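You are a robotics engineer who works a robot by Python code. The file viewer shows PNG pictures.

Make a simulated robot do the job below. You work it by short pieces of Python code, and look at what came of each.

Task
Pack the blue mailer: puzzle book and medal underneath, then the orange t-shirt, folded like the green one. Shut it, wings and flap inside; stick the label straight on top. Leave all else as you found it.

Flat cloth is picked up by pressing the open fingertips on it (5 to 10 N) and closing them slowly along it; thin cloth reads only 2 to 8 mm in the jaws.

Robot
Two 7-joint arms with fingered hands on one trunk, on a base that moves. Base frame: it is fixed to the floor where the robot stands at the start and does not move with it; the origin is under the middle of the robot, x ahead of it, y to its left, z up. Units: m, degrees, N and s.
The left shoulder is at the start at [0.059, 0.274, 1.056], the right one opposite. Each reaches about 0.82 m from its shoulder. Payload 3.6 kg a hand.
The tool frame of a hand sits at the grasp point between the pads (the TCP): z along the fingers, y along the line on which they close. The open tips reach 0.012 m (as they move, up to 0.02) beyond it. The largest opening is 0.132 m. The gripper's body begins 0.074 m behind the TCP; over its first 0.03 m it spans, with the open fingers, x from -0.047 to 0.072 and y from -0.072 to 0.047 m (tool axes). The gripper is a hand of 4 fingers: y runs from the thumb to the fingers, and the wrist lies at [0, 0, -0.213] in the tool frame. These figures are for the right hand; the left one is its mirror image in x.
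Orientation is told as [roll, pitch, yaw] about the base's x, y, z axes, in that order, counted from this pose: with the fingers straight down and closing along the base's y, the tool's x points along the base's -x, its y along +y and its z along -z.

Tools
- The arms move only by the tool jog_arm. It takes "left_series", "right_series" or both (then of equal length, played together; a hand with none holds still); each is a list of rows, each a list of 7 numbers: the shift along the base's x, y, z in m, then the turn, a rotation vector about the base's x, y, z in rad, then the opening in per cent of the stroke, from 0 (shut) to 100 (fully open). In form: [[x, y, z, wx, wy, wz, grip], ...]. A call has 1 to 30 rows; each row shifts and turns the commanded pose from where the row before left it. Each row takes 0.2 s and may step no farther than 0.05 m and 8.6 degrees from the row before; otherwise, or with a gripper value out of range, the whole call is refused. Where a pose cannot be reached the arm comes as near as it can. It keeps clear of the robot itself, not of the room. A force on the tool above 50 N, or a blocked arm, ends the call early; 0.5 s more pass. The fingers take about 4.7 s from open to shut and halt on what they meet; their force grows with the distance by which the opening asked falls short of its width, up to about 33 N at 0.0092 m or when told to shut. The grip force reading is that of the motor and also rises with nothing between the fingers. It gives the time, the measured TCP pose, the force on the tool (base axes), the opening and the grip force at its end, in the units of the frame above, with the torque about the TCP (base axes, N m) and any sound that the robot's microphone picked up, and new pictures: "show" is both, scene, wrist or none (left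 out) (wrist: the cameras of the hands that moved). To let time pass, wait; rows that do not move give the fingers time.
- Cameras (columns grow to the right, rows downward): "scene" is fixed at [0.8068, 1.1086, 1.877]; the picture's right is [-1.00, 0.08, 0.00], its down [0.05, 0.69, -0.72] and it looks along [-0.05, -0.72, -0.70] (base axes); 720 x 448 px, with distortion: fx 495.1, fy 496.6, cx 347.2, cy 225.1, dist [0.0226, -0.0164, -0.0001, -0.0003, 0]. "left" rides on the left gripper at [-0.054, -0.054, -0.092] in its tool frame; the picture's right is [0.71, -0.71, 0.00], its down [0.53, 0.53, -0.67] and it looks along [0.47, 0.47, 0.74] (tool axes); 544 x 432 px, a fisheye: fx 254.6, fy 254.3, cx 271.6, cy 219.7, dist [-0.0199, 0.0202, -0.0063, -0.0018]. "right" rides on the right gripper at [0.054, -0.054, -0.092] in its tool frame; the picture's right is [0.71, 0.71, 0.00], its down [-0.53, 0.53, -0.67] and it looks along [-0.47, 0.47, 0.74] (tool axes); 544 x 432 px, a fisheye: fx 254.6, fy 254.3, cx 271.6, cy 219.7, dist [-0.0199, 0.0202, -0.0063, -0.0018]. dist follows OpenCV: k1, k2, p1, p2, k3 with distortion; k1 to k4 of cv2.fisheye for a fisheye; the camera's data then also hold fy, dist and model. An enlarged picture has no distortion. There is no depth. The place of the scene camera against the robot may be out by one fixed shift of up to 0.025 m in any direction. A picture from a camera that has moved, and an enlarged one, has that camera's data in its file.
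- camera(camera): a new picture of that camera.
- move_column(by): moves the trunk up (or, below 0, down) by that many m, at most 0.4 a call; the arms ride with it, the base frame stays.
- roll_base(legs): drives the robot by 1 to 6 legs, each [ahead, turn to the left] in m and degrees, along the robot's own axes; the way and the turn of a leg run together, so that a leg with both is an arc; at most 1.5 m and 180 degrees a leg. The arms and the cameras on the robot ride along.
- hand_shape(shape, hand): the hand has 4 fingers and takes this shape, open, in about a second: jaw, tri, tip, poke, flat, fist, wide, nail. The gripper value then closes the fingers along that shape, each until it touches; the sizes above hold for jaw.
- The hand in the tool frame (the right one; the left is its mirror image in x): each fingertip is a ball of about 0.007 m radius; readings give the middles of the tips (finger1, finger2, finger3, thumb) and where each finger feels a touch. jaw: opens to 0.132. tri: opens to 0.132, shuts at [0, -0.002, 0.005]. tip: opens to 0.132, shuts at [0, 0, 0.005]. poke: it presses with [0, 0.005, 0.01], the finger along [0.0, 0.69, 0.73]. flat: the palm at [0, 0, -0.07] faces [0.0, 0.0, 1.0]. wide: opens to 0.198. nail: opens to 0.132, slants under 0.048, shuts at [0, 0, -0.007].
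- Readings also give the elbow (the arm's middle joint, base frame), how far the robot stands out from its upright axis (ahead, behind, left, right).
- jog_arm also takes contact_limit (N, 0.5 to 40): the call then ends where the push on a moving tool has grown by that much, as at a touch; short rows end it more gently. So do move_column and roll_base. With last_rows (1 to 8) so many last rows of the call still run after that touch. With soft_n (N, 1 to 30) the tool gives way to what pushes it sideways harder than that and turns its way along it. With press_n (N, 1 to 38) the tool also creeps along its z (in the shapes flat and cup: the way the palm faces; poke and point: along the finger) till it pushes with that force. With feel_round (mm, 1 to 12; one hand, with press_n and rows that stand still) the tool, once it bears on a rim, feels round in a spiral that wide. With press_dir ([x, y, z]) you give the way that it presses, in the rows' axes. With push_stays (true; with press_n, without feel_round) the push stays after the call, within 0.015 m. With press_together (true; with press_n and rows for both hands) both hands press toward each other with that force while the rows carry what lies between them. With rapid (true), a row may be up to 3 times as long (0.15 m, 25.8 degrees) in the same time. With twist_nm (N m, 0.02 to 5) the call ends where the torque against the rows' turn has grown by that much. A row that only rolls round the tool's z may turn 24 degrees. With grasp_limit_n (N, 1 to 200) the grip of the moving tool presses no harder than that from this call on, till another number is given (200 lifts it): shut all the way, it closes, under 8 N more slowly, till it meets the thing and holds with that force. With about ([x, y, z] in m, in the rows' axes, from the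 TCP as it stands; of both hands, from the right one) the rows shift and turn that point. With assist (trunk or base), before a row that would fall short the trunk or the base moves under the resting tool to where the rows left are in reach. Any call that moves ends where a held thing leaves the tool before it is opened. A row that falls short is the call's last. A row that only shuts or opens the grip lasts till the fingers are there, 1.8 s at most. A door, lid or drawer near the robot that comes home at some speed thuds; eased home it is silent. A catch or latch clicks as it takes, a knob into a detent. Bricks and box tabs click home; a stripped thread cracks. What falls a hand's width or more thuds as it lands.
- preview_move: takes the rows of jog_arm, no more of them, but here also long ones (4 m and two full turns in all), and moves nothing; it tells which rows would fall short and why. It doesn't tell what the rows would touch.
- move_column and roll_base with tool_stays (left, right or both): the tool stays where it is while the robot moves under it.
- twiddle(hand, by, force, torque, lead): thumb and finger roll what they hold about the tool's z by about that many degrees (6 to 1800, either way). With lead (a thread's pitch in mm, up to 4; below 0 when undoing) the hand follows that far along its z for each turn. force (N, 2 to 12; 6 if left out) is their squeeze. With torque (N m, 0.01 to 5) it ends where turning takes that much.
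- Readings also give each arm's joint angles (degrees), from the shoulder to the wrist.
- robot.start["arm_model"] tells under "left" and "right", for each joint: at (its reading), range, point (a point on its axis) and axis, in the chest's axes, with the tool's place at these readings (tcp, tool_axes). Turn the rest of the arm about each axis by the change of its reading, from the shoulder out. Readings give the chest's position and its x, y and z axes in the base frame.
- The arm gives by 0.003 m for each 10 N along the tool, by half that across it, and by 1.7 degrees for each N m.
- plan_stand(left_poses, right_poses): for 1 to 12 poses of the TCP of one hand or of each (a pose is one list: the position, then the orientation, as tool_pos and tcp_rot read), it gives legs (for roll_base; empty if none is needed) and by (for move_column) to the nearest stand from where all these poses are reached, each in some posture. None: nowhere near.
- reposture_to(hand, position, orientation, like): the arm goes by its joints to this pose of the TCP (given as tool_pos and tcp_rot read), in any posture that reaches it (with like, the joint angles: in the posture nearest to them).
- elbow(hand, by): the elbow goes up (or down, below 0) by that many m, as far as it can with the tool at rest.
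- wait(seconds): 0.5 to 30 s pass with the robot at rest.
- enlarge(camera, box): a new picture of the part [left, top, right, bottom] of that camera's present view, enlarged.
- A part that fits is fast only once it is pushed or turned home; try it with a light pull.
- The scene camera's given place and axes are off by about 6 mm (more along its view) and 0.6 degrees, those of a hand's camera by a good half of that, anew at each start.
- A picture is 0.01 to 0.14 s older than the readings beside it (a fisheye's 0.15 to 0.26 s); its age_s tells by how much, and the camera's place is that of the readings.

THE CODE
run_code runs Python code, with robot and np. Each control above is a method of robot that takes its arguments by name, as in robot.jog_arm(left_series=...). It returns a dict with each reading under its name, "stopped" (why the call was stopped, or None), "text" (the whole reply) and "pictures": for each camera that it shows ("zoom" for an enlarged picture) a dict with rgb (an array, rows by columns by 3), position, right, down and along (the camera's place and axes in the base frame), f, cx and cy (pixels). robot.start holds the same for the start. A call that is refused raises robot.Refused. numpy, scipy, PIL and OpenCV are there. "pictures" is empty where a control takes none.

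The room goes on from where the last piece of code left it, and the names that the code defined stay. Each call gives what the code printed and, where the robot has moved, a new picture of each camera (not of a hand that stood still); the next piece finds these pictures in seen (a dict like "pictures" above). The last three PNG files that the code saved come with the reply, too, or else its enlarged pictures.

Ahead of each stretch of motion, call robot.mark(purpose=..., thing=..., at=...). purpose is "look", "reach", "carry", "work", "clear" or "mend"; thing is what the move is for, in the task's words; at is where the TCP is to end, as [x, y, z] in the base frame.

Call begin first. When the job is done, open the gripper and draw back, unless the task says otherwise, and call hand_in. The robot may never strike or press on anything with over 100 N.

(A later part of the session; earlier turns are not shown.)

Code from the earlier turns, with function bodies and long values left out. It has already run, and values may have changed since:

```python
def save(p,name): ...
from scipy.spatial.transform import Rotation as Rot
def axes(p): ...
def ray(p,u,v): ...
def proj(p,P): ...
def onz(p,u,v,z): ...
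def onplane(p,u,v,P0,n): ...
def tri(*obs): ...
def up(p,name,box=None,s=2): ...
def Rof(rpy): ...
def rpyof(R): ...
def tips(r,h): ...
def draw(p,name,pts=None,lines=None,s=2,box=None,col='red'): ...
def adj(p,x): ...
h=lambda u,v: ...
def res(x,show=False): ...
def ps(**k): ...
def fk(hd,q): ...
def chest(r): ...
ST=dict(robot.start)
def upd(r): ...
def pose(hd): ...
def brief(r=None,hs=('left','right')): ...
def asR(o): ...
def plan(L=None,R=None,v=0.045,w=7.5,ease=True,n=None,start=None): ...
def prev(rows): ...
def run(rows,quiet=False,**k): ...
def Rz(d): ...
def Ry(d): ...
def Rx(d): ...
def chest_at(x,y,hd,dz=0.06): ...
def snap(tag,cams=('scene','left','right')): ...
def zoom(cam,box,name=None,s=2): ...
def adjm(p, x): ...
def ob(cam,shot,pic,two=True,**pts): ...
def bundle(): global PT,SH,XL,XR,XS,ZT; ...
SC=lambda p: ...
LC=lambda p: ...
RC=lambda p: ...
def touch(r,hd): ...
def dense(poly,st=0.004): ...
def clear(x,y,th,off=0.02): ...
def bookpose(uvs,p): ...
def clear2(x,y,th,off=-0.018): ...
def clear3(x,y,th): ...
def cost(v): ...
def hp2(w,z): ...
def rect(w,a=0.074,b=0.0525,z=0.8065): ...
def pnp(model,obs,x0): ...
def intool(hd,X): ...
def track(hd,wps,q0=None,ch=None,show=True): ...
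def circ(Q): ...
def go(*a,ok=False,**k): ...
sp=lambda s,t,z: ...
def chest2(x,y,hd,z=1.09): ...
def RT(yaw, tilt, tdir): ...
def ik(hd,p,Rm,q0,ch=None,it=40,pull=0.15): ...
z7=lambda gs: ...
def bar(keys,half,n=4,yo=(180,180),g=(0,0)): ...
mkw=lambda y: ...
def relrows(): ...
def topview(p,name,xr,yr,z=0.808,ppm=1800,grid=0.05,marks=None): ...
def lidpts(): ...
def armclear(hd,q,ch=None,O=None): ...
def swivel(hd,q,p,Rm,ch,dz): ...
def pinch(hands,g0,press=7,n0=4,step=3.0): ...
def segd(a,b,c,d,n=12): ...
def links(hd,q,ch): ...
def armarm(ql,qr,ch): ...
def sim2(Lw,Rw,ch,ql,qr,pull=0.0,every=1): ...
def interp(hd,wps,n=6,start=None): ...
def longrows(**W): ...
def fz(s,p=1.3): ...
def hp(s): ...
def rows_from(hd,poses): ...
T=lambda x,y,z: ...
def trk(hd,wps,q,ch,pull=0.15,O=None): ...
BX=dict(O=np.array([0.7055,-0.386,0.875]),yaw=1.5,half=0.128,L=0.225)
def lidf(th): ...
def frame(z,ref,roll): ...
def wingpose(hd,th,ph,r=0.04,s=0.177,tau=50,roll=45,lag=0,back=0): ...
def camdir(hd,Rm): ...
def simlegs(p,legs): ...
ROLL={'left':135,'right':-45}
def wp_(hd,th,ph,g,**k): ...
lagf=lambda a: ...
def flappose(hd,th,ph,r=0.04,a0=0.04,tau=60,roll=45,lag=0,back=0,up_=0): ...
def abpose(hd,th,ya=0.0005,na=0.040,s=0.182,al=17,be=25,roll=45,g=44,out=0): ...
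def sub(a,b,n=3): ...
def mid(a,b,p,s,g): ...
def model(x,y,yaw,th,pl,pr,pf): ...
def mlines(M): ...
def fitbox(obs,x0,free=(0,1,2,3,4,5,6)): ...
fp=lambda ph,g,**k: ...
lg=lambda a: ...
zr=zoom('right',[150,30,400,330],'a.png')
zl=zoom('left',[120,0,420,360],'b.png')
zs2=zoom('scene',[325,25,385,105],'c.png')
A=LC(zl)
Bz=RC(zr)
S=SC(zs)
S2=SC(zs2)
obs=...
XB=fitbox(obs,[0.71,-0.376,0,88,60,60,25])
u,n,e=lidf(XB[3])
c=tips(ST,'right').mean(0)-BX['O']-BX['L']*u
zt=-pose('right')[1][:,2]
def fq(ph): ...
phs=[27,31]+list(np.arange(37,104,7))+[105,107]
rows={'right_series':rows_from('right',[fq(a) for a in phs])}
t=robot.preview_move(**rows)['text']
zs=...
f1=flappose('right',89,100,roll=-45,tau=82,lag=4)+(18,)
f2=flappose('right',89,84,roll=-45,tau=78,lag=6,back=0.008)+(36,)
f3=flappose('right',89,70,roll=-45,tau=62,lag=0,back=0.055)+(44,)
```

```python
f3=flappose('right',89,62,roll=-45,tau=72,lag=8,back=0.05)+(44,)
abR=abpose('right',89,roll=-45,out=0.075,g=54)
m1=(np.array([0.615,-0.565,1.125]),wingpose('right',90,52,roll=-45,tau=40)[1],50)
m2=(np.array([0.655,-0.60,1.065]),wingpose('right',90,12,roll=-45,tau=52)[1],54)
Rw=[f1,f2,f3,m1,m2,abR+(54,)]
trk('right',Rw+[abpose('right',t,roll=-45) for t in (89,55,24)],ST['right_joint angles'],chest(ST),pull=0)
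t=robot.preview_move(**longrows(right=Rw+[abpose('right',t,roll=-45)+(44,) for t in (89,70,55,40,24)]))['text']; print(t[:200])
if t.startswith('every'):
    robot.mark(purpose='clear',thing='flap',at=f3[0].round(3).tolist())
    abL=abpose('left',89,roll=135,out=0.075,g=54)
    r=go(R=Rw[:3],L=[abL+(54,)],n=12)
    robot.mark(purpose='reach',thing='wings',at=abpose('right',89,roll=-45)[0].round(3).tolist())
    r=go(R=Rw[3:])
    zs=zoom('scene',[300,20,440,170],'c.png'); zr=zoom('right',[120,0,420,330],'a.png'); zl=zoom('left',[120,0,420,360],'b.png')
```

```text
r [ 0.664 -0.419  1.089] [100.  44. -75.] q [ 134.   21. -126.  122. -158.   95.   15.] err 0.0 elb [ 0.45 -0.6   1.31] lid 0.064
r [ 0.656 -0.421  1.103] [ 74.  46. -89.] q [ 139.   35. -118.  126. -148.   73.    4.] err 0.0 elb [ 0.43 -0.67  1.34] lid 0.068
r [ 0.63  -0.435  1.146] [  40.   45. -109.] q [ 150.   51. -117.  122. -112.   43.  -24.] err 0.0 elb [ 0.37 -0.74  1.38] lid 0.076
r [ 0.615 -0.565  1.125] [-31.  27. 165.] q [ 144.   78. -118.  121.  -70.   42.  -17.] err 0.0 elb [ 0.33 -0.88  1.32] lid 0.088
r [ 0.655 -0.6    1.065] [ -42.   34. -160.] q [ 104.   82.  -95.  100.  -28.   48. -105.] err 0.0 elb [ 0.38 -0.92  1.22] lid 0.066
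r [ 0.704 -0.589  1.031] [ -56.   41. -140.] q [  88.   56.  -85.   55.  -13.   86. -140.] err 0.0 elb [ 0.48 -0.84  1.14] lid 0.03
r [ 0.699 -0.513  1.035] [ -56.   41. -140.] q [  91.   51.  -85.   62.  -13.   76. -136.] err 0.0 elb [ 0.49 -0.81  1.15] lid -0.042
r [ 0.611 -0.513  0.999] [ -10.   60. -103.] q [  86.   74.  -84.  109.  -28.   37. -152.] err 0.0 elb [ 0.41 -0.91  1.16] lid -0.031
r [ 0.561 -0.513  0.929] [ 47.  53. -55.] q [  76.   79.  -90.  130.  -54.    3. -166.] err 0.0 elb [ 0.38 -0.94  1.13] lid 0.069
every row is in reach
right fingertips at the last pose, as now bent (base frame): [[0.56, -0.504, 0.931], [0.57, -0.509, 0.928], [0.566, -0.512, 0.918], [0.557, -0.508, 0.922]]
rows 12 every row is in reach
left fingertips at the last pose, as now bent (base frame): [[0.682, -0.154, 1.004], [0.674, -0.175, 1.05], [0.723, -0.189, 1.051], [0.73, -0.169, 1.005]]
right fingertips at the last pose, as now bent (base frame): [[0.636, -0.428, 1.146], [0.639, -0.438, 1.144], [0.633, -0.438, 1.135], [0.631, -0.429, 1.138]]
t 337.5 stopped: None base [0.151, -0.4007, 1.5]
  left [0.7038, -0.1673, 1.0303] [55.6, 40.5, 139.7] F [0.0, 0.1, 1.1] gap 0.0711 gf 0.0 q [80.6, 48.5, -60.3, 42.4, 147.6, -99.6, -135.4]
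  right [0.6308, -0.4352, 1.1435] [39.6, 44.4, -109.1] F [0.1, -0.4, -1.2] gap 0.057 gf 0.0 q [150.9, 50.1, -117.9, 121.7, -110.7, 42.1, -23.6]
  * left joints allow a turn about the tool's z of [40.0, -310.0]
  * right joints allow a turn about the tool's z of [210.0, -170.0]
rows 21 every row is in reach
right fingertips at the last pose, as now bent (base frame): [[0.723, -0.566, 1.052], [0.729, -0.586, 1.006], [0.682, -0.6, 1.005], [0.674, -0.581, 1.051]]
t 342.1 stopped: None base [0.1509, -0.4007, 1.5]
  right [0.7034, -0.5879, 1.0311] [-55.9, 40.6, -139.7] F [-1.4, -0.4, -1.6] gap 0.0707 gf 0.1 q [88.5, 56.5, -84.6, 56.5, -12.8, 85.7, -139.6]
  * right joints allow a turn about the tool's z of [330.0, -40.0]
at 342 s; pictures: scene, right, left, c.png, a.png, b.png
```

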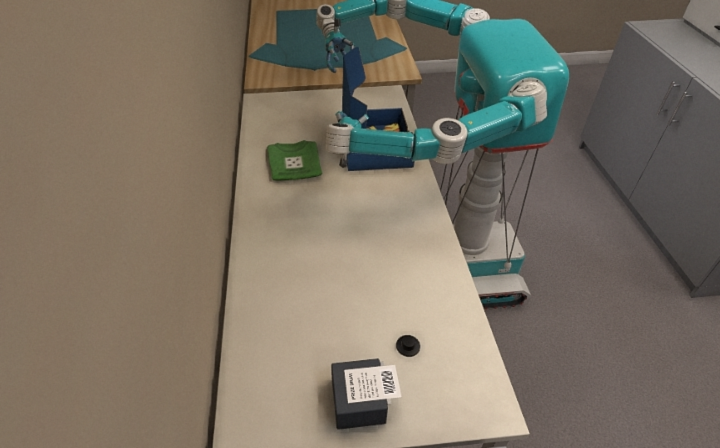

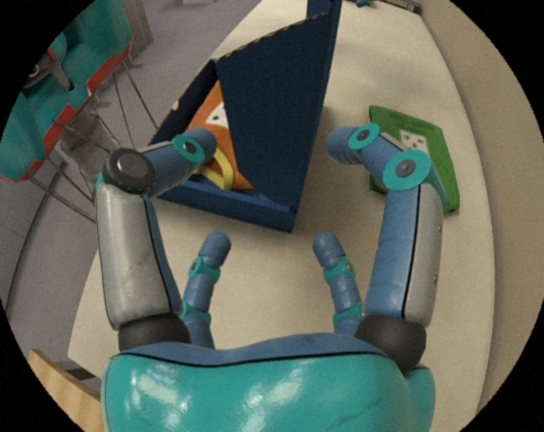

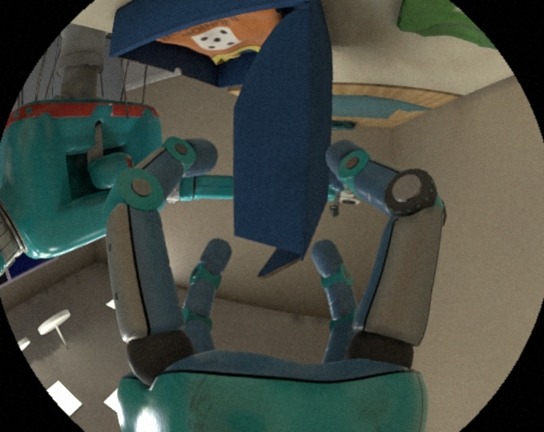

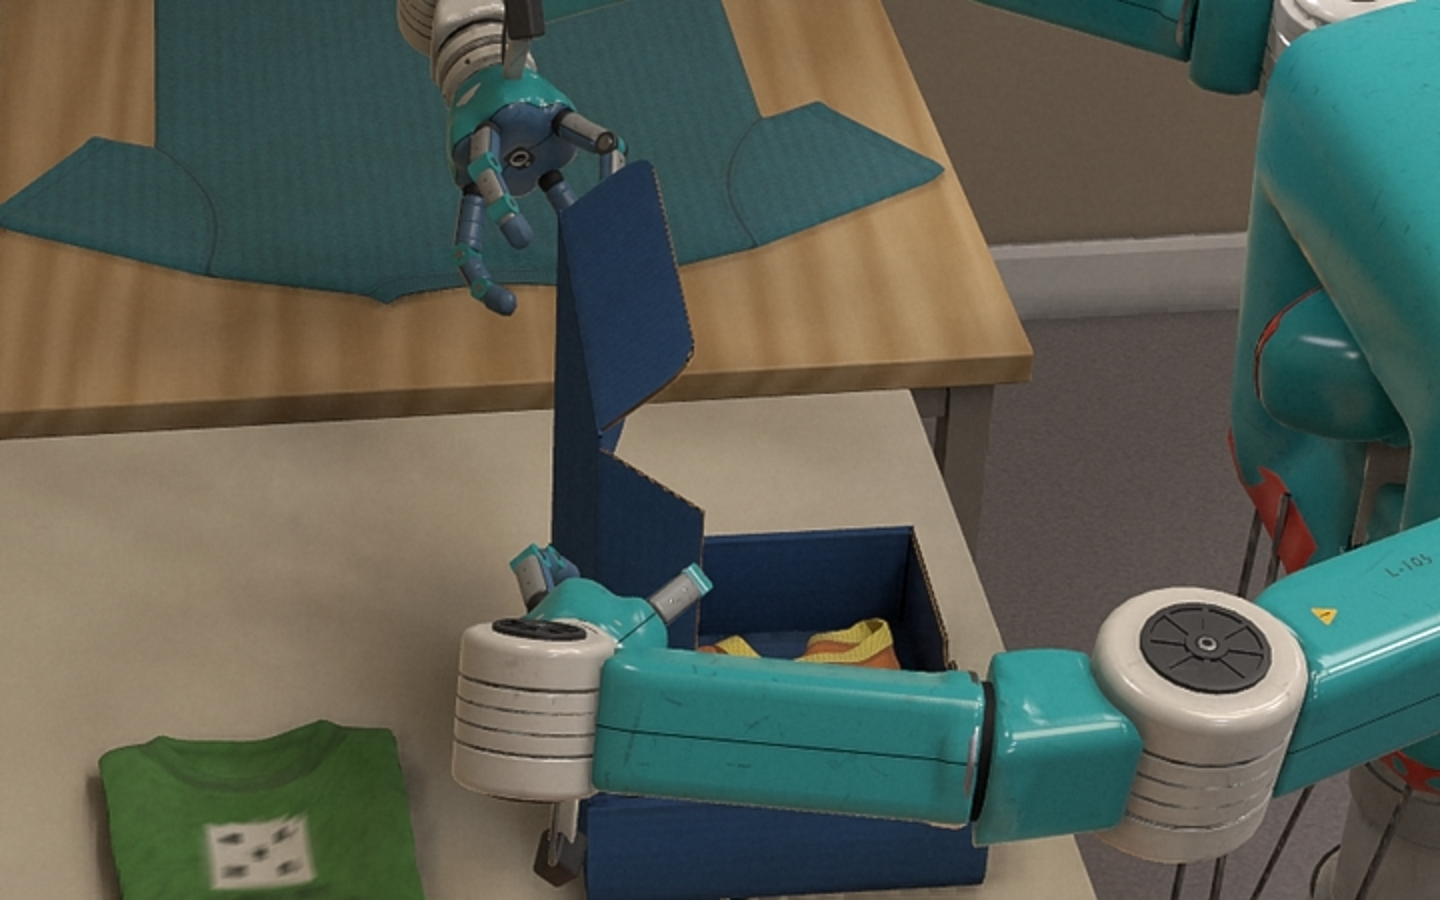

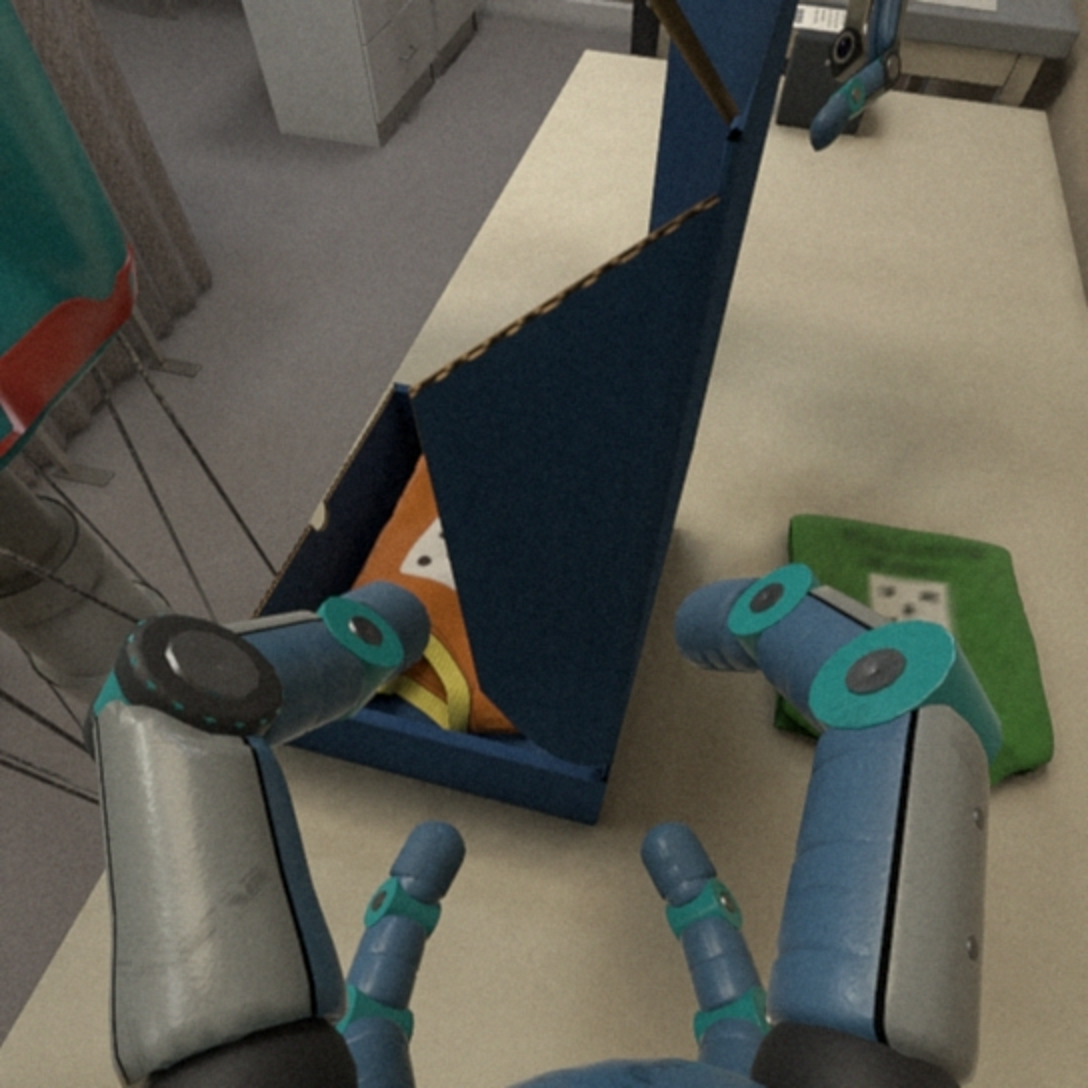

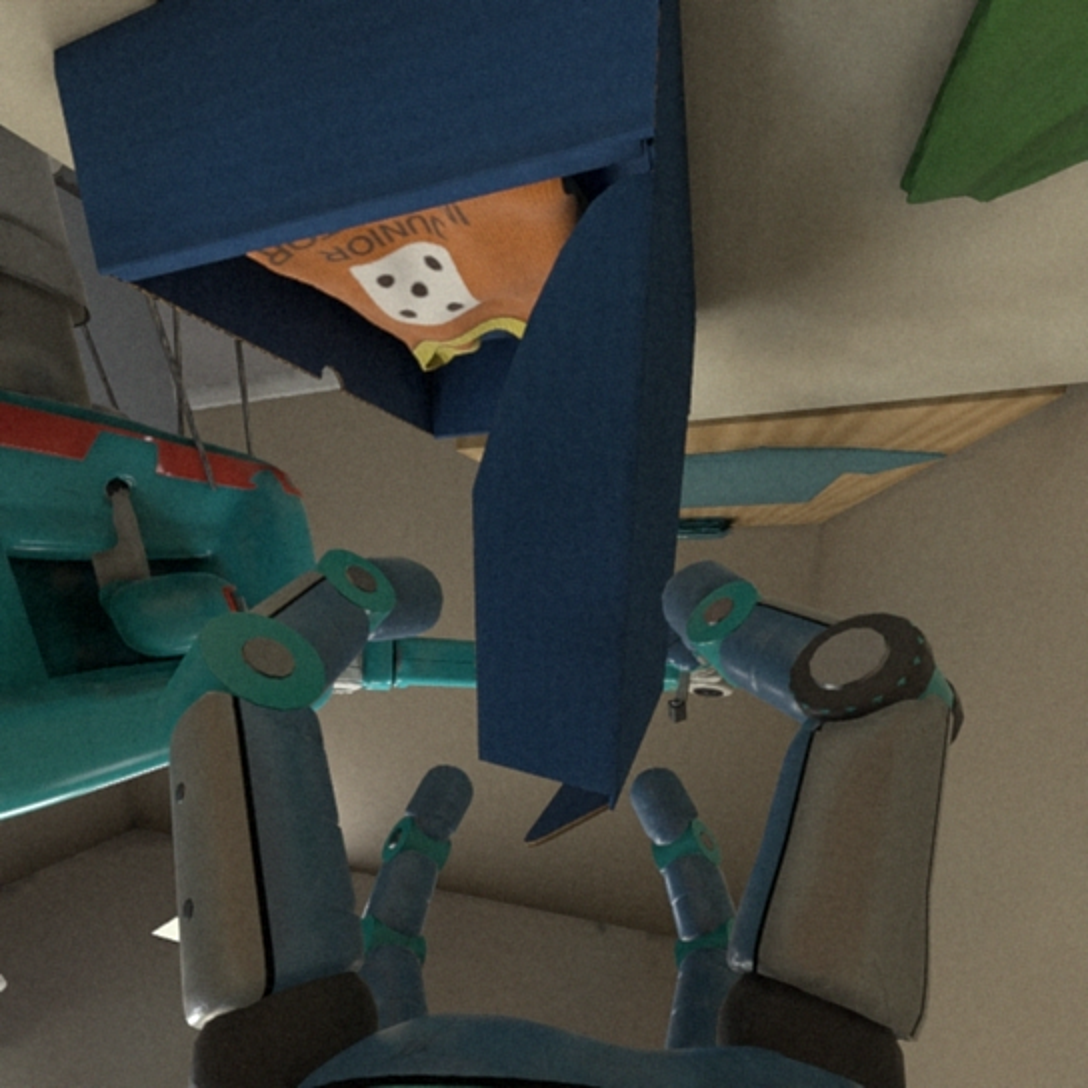

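```python
A=LC(zl);Bz=RC(zr);S=SC(zs)
oS=[(S,'wtL',(703,512)),(S,'wiL',(602,451)),(S,'ltL',(599,433)),(S,'ltR',(561,211)),(S,'FR',(913,526)),(S,'FbL',(984,884)),(S,'ftR',(653,163)),(S,'ftL',(692,352))]
oL=[(A,'wtL',(480,759)),(A,'wmL',(472,490)),(A,'FL',(101,273)),(A,'FbL',(56,50)),(A,'FR',(436,436)),(A,'ltL',(610,805)),(A,'hL',(650,165)),(A,'BL',(654,135))]
oR=[(Bz,'ltR',(737,132)),(Bz,'wiR',(720,200)),(Bz,'wtR',(414,392)),(Bz,'hR',(604,768)),(Bz,'BbR',(596,824)),(Bz,'FL',(396,385)),(Bz,'wmR',(482,690))]
XB=fitbox(oS+oL+oR,[0.712,-0.378,0,88,60,60,50])
xl=fitbox(oL,XB,free=(0,1,4)); xr=fitbox(oR,XB,free=(0,1,5)); xs=fitbox(oS,XB,free=(0,1,2,3))
print(tri((A,*h(610,805)),(S,*h(599,433))),tri((Bz,*h(737,132)),(S,*h(561,211))))
```

```text
[ 0.7115 -0.3778  0.7613 88.2619 60.1793 62.4059 54.5946] [('wtL', np.float64(2.0)), ('wiL', np.float64(2.6)), ('ltL', np.float64(1.9)), ('ltR', np.float64(2.3)), ('FR', np.float64(1.6)), ('FbL', np.float64(0.9)), ('ftR', np.float64(4.4)), ('ftL', np.float64(3.0)), ('wtL', np.float64(4.7)), ('wmL', np.float64(2.3)), ('FL', np.float64(2.2)), ('FbL', np.float64(3.7)), ('FR', np.float64(2.9)), ('ltL', np.float64(4.3)), ('hL', np.float64(3.8)), ('BL', np.float64(3.5)), ('ltR', np.float64(5.6)), ('wiR', np.float64(3.5)), ('wtR', np.float64(1.9)), ('hR', np.float64(4.0)), ('BbR', np.float64(5.9)), ('FL', np.float64(8.8)), ('wmR', np.float64(1.8))]
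[ 0.7117 -0.3824  0.7613 88.2619 66.0377 62.4059 54.5946] [('wtL', np.float64(0.7)), ('wmL', np.float64(1.1)), ('FL', np.float64(1.8)), ('FbL', np.float64(0.8)), ('FR', np.float64(2.6)), ('ltL', np.float64(2.5)), ('hL', np.float64(1.4)), ('BL', np.float64(1.1))]
[ 0.7096 -0.3719  0.7613 88.2619 60.1793 56.2291 54.5946] [('ltR', np.float64(4.7)), ('wiR', np.float64(2.6)), ('wtR', np.float64(0.9)), ('hR', np.float64(2.9)), ('BbR', np.float64(1.4)), ('FL', np.float64(6.9)), ('wmR', np.float64(0.5))]
[ 0.7106 -0.3785  0.3097 88.1784 60.1793 62.4059 54.5946] [('wtL', np.float64(2.0)), ('wiL', np.float64(2.9)), ('ltL', np.float64(1.8)), ('ltR', np.float64(1.9)), ('FR', np.float64(1.3)), ('FbL', np.float64(1.3)), ('ftR', np.float64(2.3)), ('ftL', np.float64(2.9))]
(array([ 0.7028, -0.2564,  1.0956]), [0.0009, 0.0009]) (array([ 0.7061, -0.4952,  1.1004]), [0.0007, 0.0007])
at 342 s; pictures: none, as the robot has not moved
```

```python
BX['O']=np.array([0.711,-0.378,0.874]); BX['yaw']=0.4
ab=lambda hd,th,g,**k:abpose(hd,th,roll=ROLL[hd],g=g,**{'ya':-0.005,**k})+(g,)
robot.mark(purpose='work',thing='wings',at=ab('left',88,48)[0].round(3).tolist())
W={hd:[ab(hd,88.2,54,out=0.04),ab(hd,88.2,50,out=0.015),ab(hd,88,47)] for hd in('left','right')}
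r=go(L=W['left'],R=W['right'],v=0.012,contact_limit=6)
for hd in('left','right'): print(tips(ST,hd).round(4))
zs=zoom('scene',[300,20,440,170],'c.png'); zr=zoom('right',[120,0,420,330],'a.png'); zl=zoom('left',[120,0,420,360],'b.png')
```

```text
rows 9 every row is in reach
left fingertips at the last pose, as now bent (base frame): [[0.67, -0.232, 1.003], [0.66, -0.256, 1.057], [0.717, -0.273, 1.059], [0.726, -0.249, 1.005]]
right fingertips at the last pose, as now bent (base frame): [[0.719, -0.483, 1.058], [0.729, -0.507, 1.005], [0.672, -0.524, 1.003], [0.663, -0.501, 1.056]]
t 345.9 stopped: None base [0.151, -0.4007, 1.5]
  left [0.6955, -0.2473, 1.0329] [55.4, 41.6, 139.4] F [0.2, 2.8, 0.3] gap 0.0612 gf 0.1 q [77.7, 45.4, -53.3, 55.7, 142.0, -88.4, -126.6]
  right [0.6972, -0.5093, 1.0334] [-54.7, 41.6, -138.3] F [-0.6, -3.6, -1.8] gap 0.0616 gf 0.1 q [90.9, 51.7, -84.5, 62.9, -13.6, 75.3, -136.2]
  * left_touch [None, [0.0043, 0.0382, 0.0128], None, None]
  * right_touch [None, None, None, [0.0044, -0.0394, 0.0119]]
  * left joints allow a turn about the tool's z of [50.0, -310.0]
  * right joints allow a turn about the tool's z of [330.0, -40.0]
[[ 0.6725 -0.2329  1.0056]
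 [ 0.6643 -0.2541  1.0546]
 [ 0.7161 -0.2704  1.0566]
 [ 0.7242 -0.2482  1.007 ]]
[[ 0.7171 -0.4859  1.0559]
 [ 0.7256 -0.5068  1.0076]
 [ 0.6742 -0.5232  1.006 ]
 [ 0.6664 -0.5026  1.0537]]
at 346 s; pictures: scene, right, left, c.png, a.png, b.png
```

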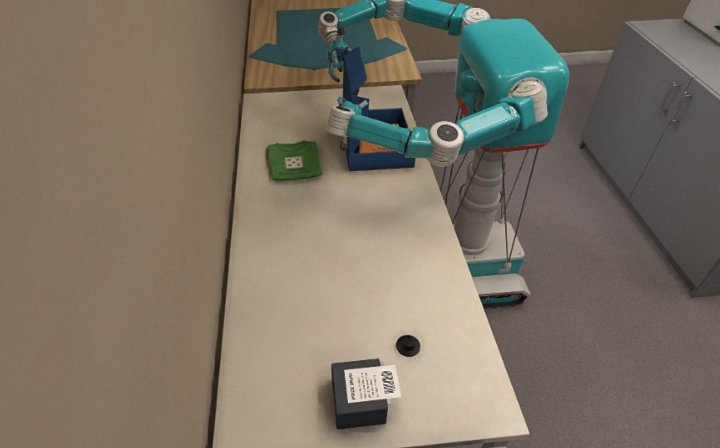

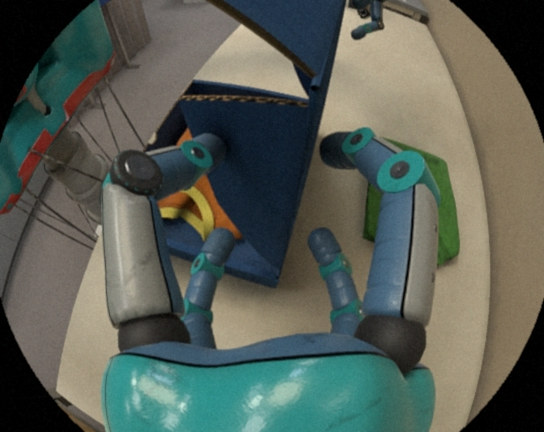

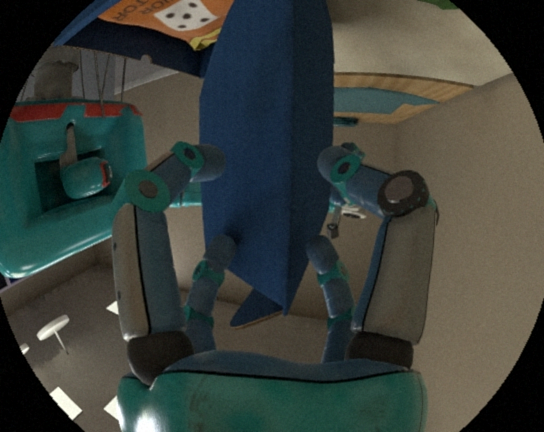

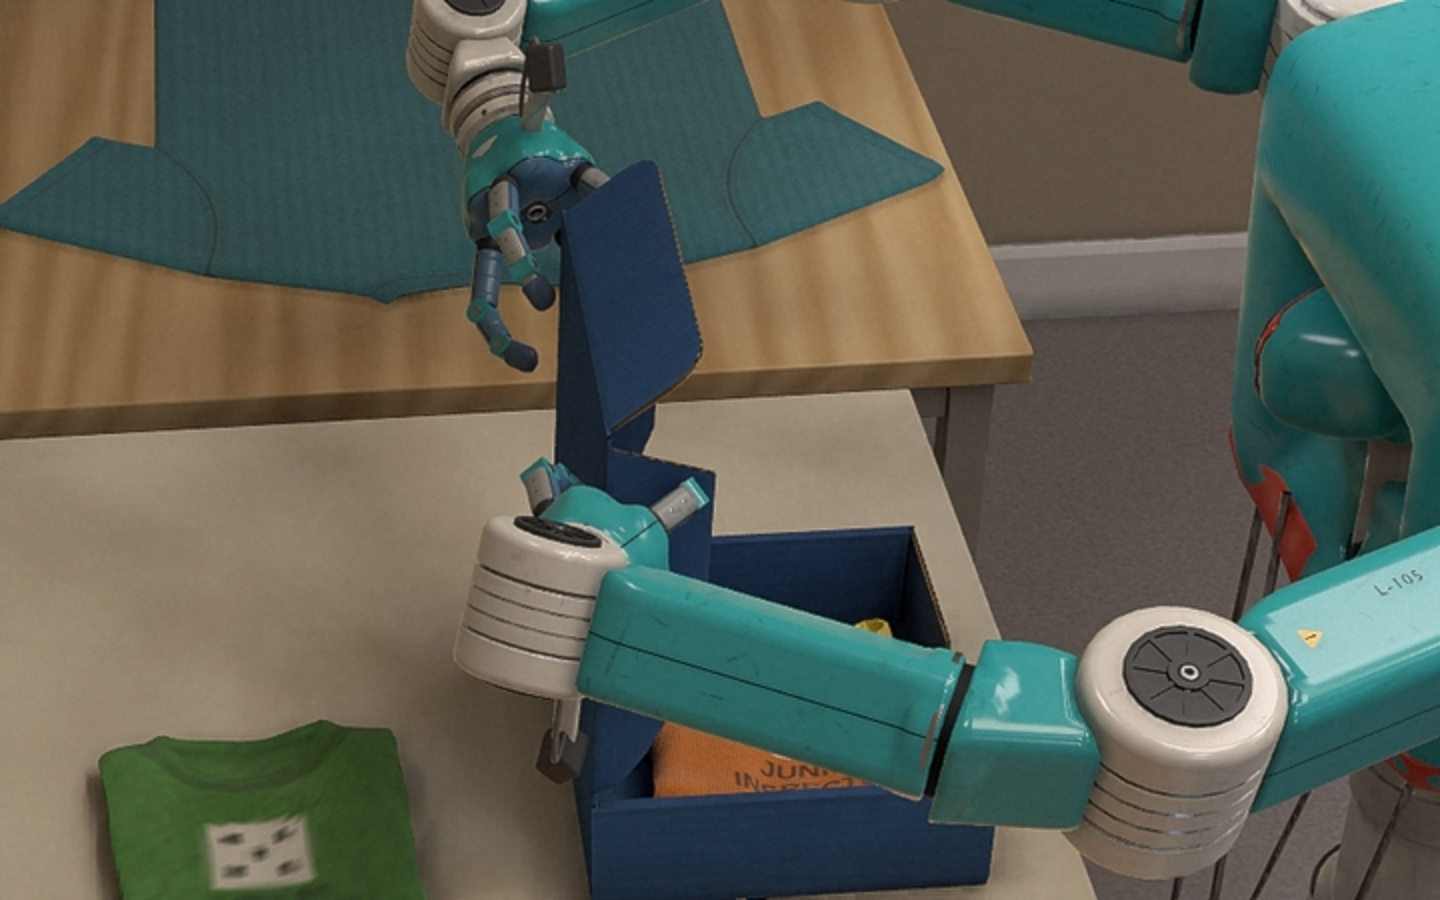

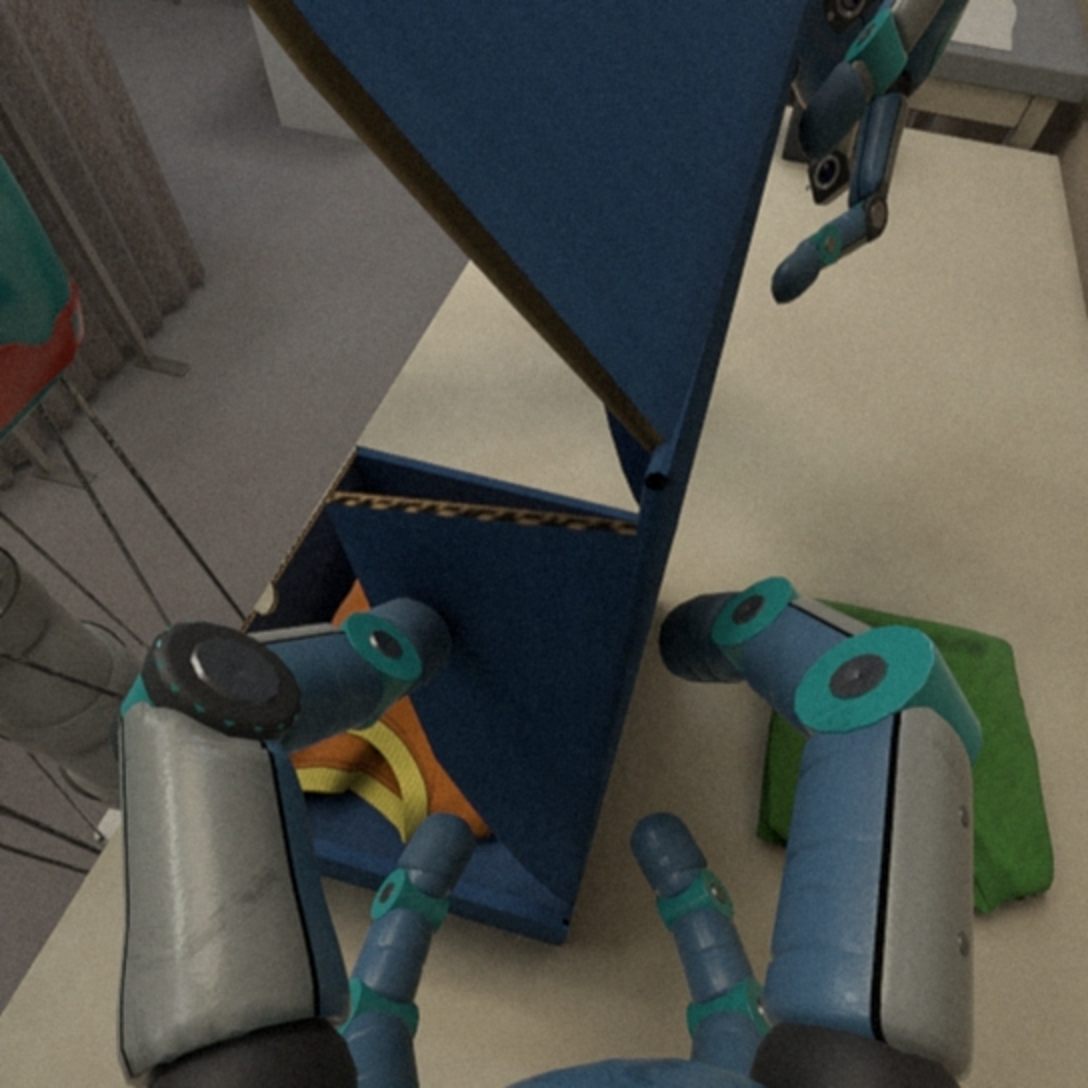

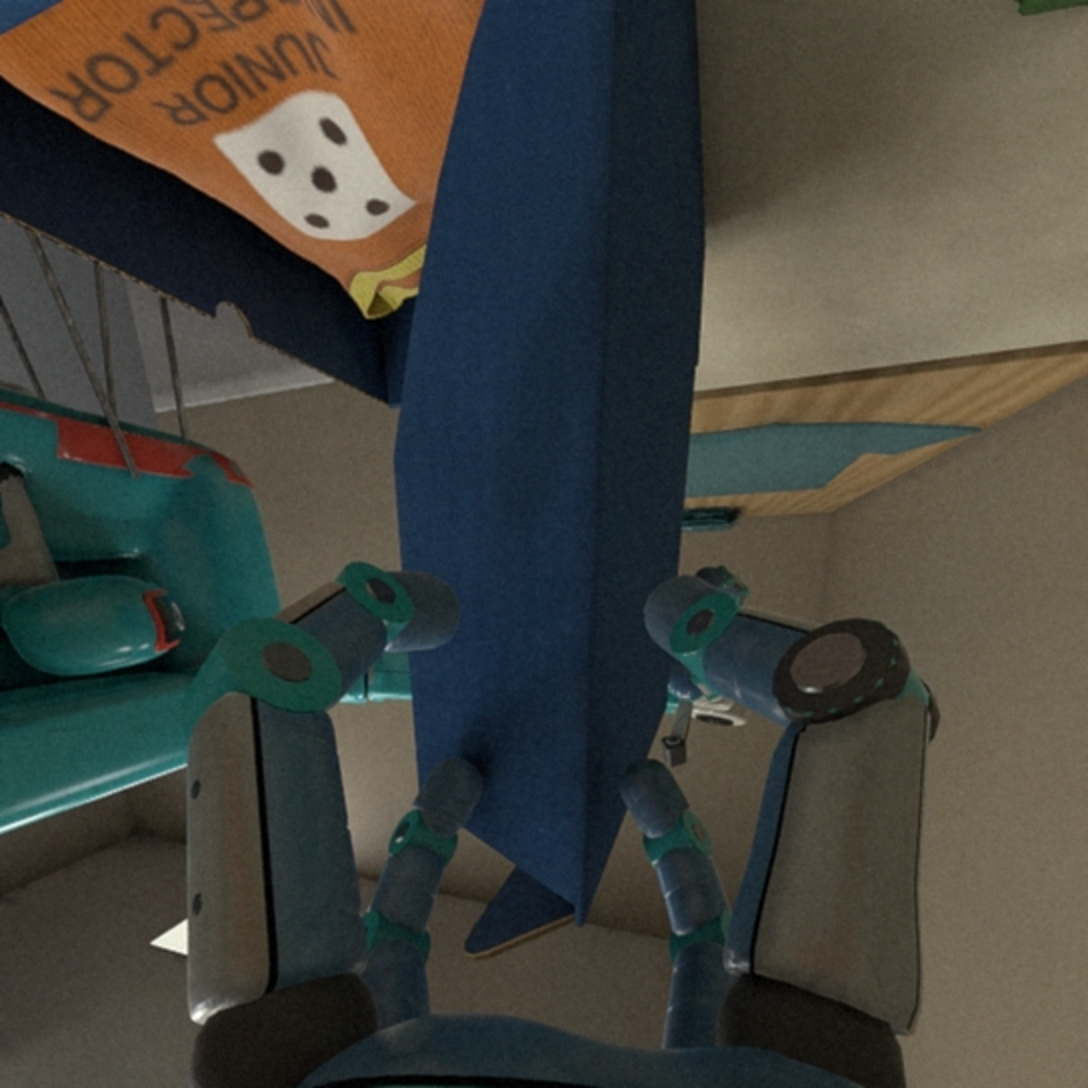

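```python
A=LC(zl);Bz=RC(zr);S=SC(zs)
oS=[(S,'wtL',(715,471)),(S,'wiL',(613,450)),(S,'ltL',(609,436)),(S,'ltR',(563,212)),(S,'FR',(914,526)),(S,'FbL',(989,882)),(S,'ftR',(659,163)),(S,'ftL',(701,352))]
xs=fitbox(oS,XB,free=(0,1,2,3,4,6))
oR=[(Bz,'ltR',(655,480)),(Bz,'wiR',(637,528)),(Bz,'wtR',(328,497)),(Bz,'hR',(568,912)),(Bz,'BbR',(563,944)),(Bz,'FL',(357,448)),(Bz,'wmR',(440,762))]
xr=fitbox(oR,xs,free=(0,1,3,5)); xr=fitbox(oR[:3]+oR[-1:],xs,free=(0,1,5))
zs2=zoom('scene',[335,70,395,150],'c.png')
```

```text
[  0.7087  -0.3773   0.8818  87.7209 100.0079  62.4059  53.4288] [('wtL', np.float64(1.6)), ('wiL', np.float64(2.2)), ('ltL', np.float64(1.3)), ('ltR', np.float64(2.6)), ('FR', np.float64(0.6)), ('FbL', np.float64(1.5)), ('ftR', np.float64(3.5)), ('ftL', np.float64(2.6))]
[  0.7075  -0.3726   0.8818  88.5192 100.0079 105.3738  53.4288] [('ltR', np.float64(3.0)), ('wiR', np.float64(2.0)), ('wtR', np.float64(1.8)), ('hR', np.float64(3.6)), ('BbR', np.float64(3.2)), ('FL', np.float64(5.7)), ('wmR', np.float64(1.1))]
[  0.7101  -0.3683   0.8818  87.7209 100.0079 101.6     53.4288] [('ltR', np.float64(1.0)), ('wiR', np.float64(0.7)), ('wtR', np.float64(1.8)), ('wmR', np.float64(0.7))]
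at 346 s; pictures: c.png
```

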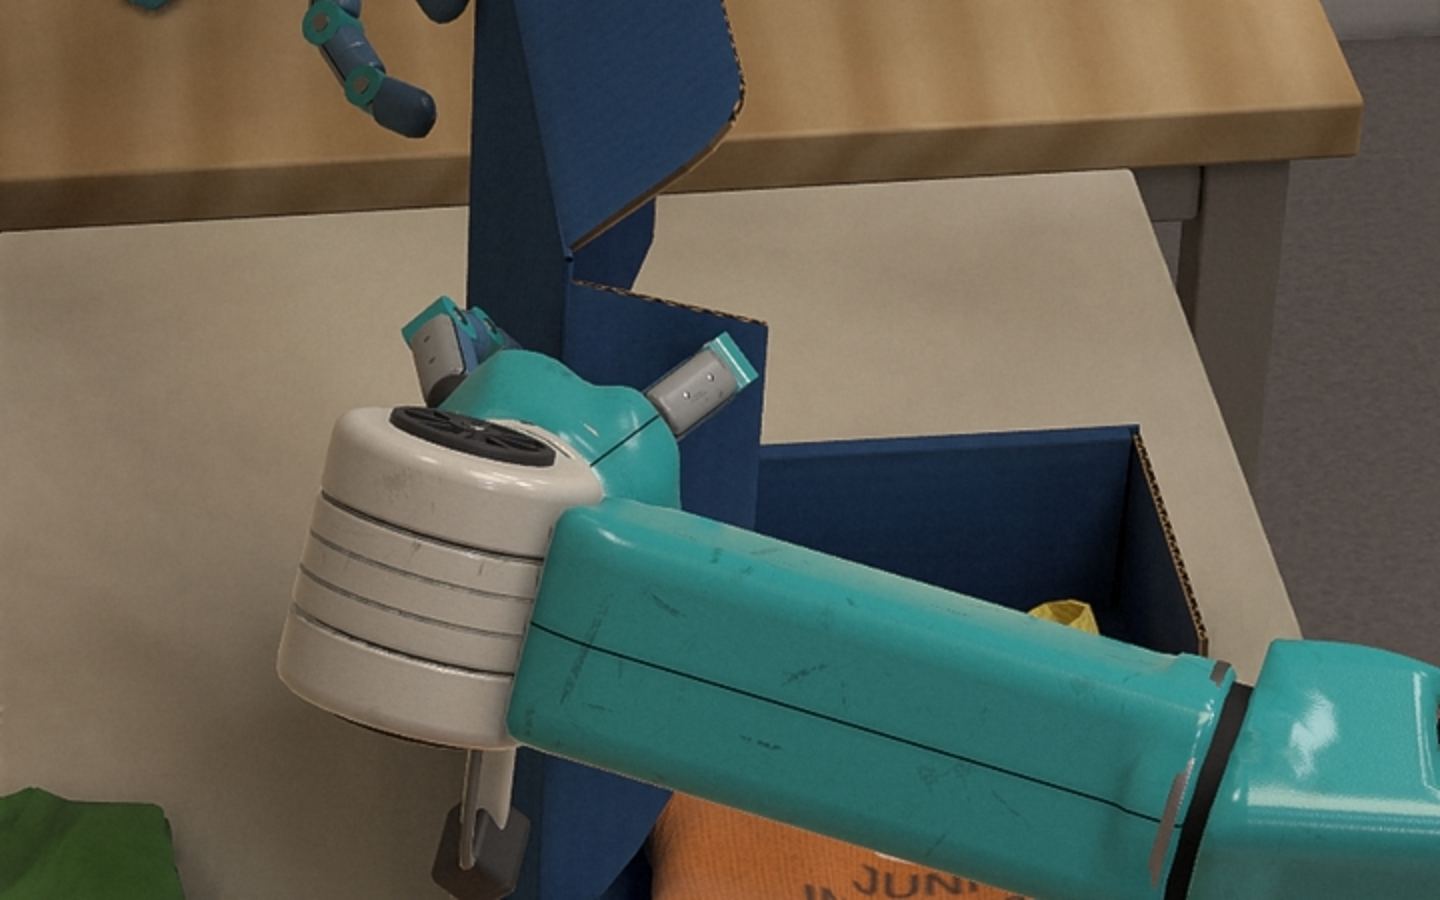

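```python
BX['O']=np.array([0.710,-0.378,0.874]); BX['yaw']=0.6
robot.mark(purpose='work',thing='blue mailer',at=ab('left',24,45)[0].round(3).tolist())
ths=[87,84.5,81]+list(np.arange(77,44,-4))+[43,42]
rows={hd+'_series':rows_from(hd,[ab(hd,t,47 if t>80 else 44.5) for t in ths]) for hd in('left','right')}
t=robot.preview_move(**rows)['text']; print(t[:200])
if t.startswith('every'):
    r=run(rows)
    zs=zoom('scene',[320,60,440,175],'c.png'); zr=zoom('right',[120,0,420,330],'a.png'); zl=zoom('left',[60,0,420,300],'b.png')
```

```text
every row is in reach
left fingertips at the last pose, as now bent (base frame): [[0.585, -0.236, 0.938], [0.543, -0.259, 0.966], [0.579, -0.274, 1.004], [0.619, -0.252, 0.977]]
right fingertips at t
t 349.3 stopped: None base [0.151, -0.4007, 1.5]
  left [0.5805, -0.2501, 0.9744] [-16.6, 59.9, 80.8] F [-1.6, 2.4, 0.5] gap 0.0584 gf 0.0 q [53.0, 71.6, -46.4, 117.0, 121.5, -42.0, -142.9]
  right [0.5836, -0.5091, 0.9746] [16.1, 60.2, -79.9] F [-0.4, -3.4, 1.3] gap 0.0437 gf 0.9 q [78.8, 77.1, -79.8, 120.4, -40.8, 24.4, -154.2]
  * left_touch [None, [0.0038, 0.038, 0.0132], None, None]
  * right_touch [[0.0276, -0.0038, 0.009], None, None, [0.0039, -0.0316, 0.0134]]
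  * left joints allow a turn about the tool's z of [40.0, -350.0]
  * right joints allow a turn about the tool's z of [360.0, -40.0]
at 349 s; pictures: scene, right, left, c.png, a.png, b.png
```

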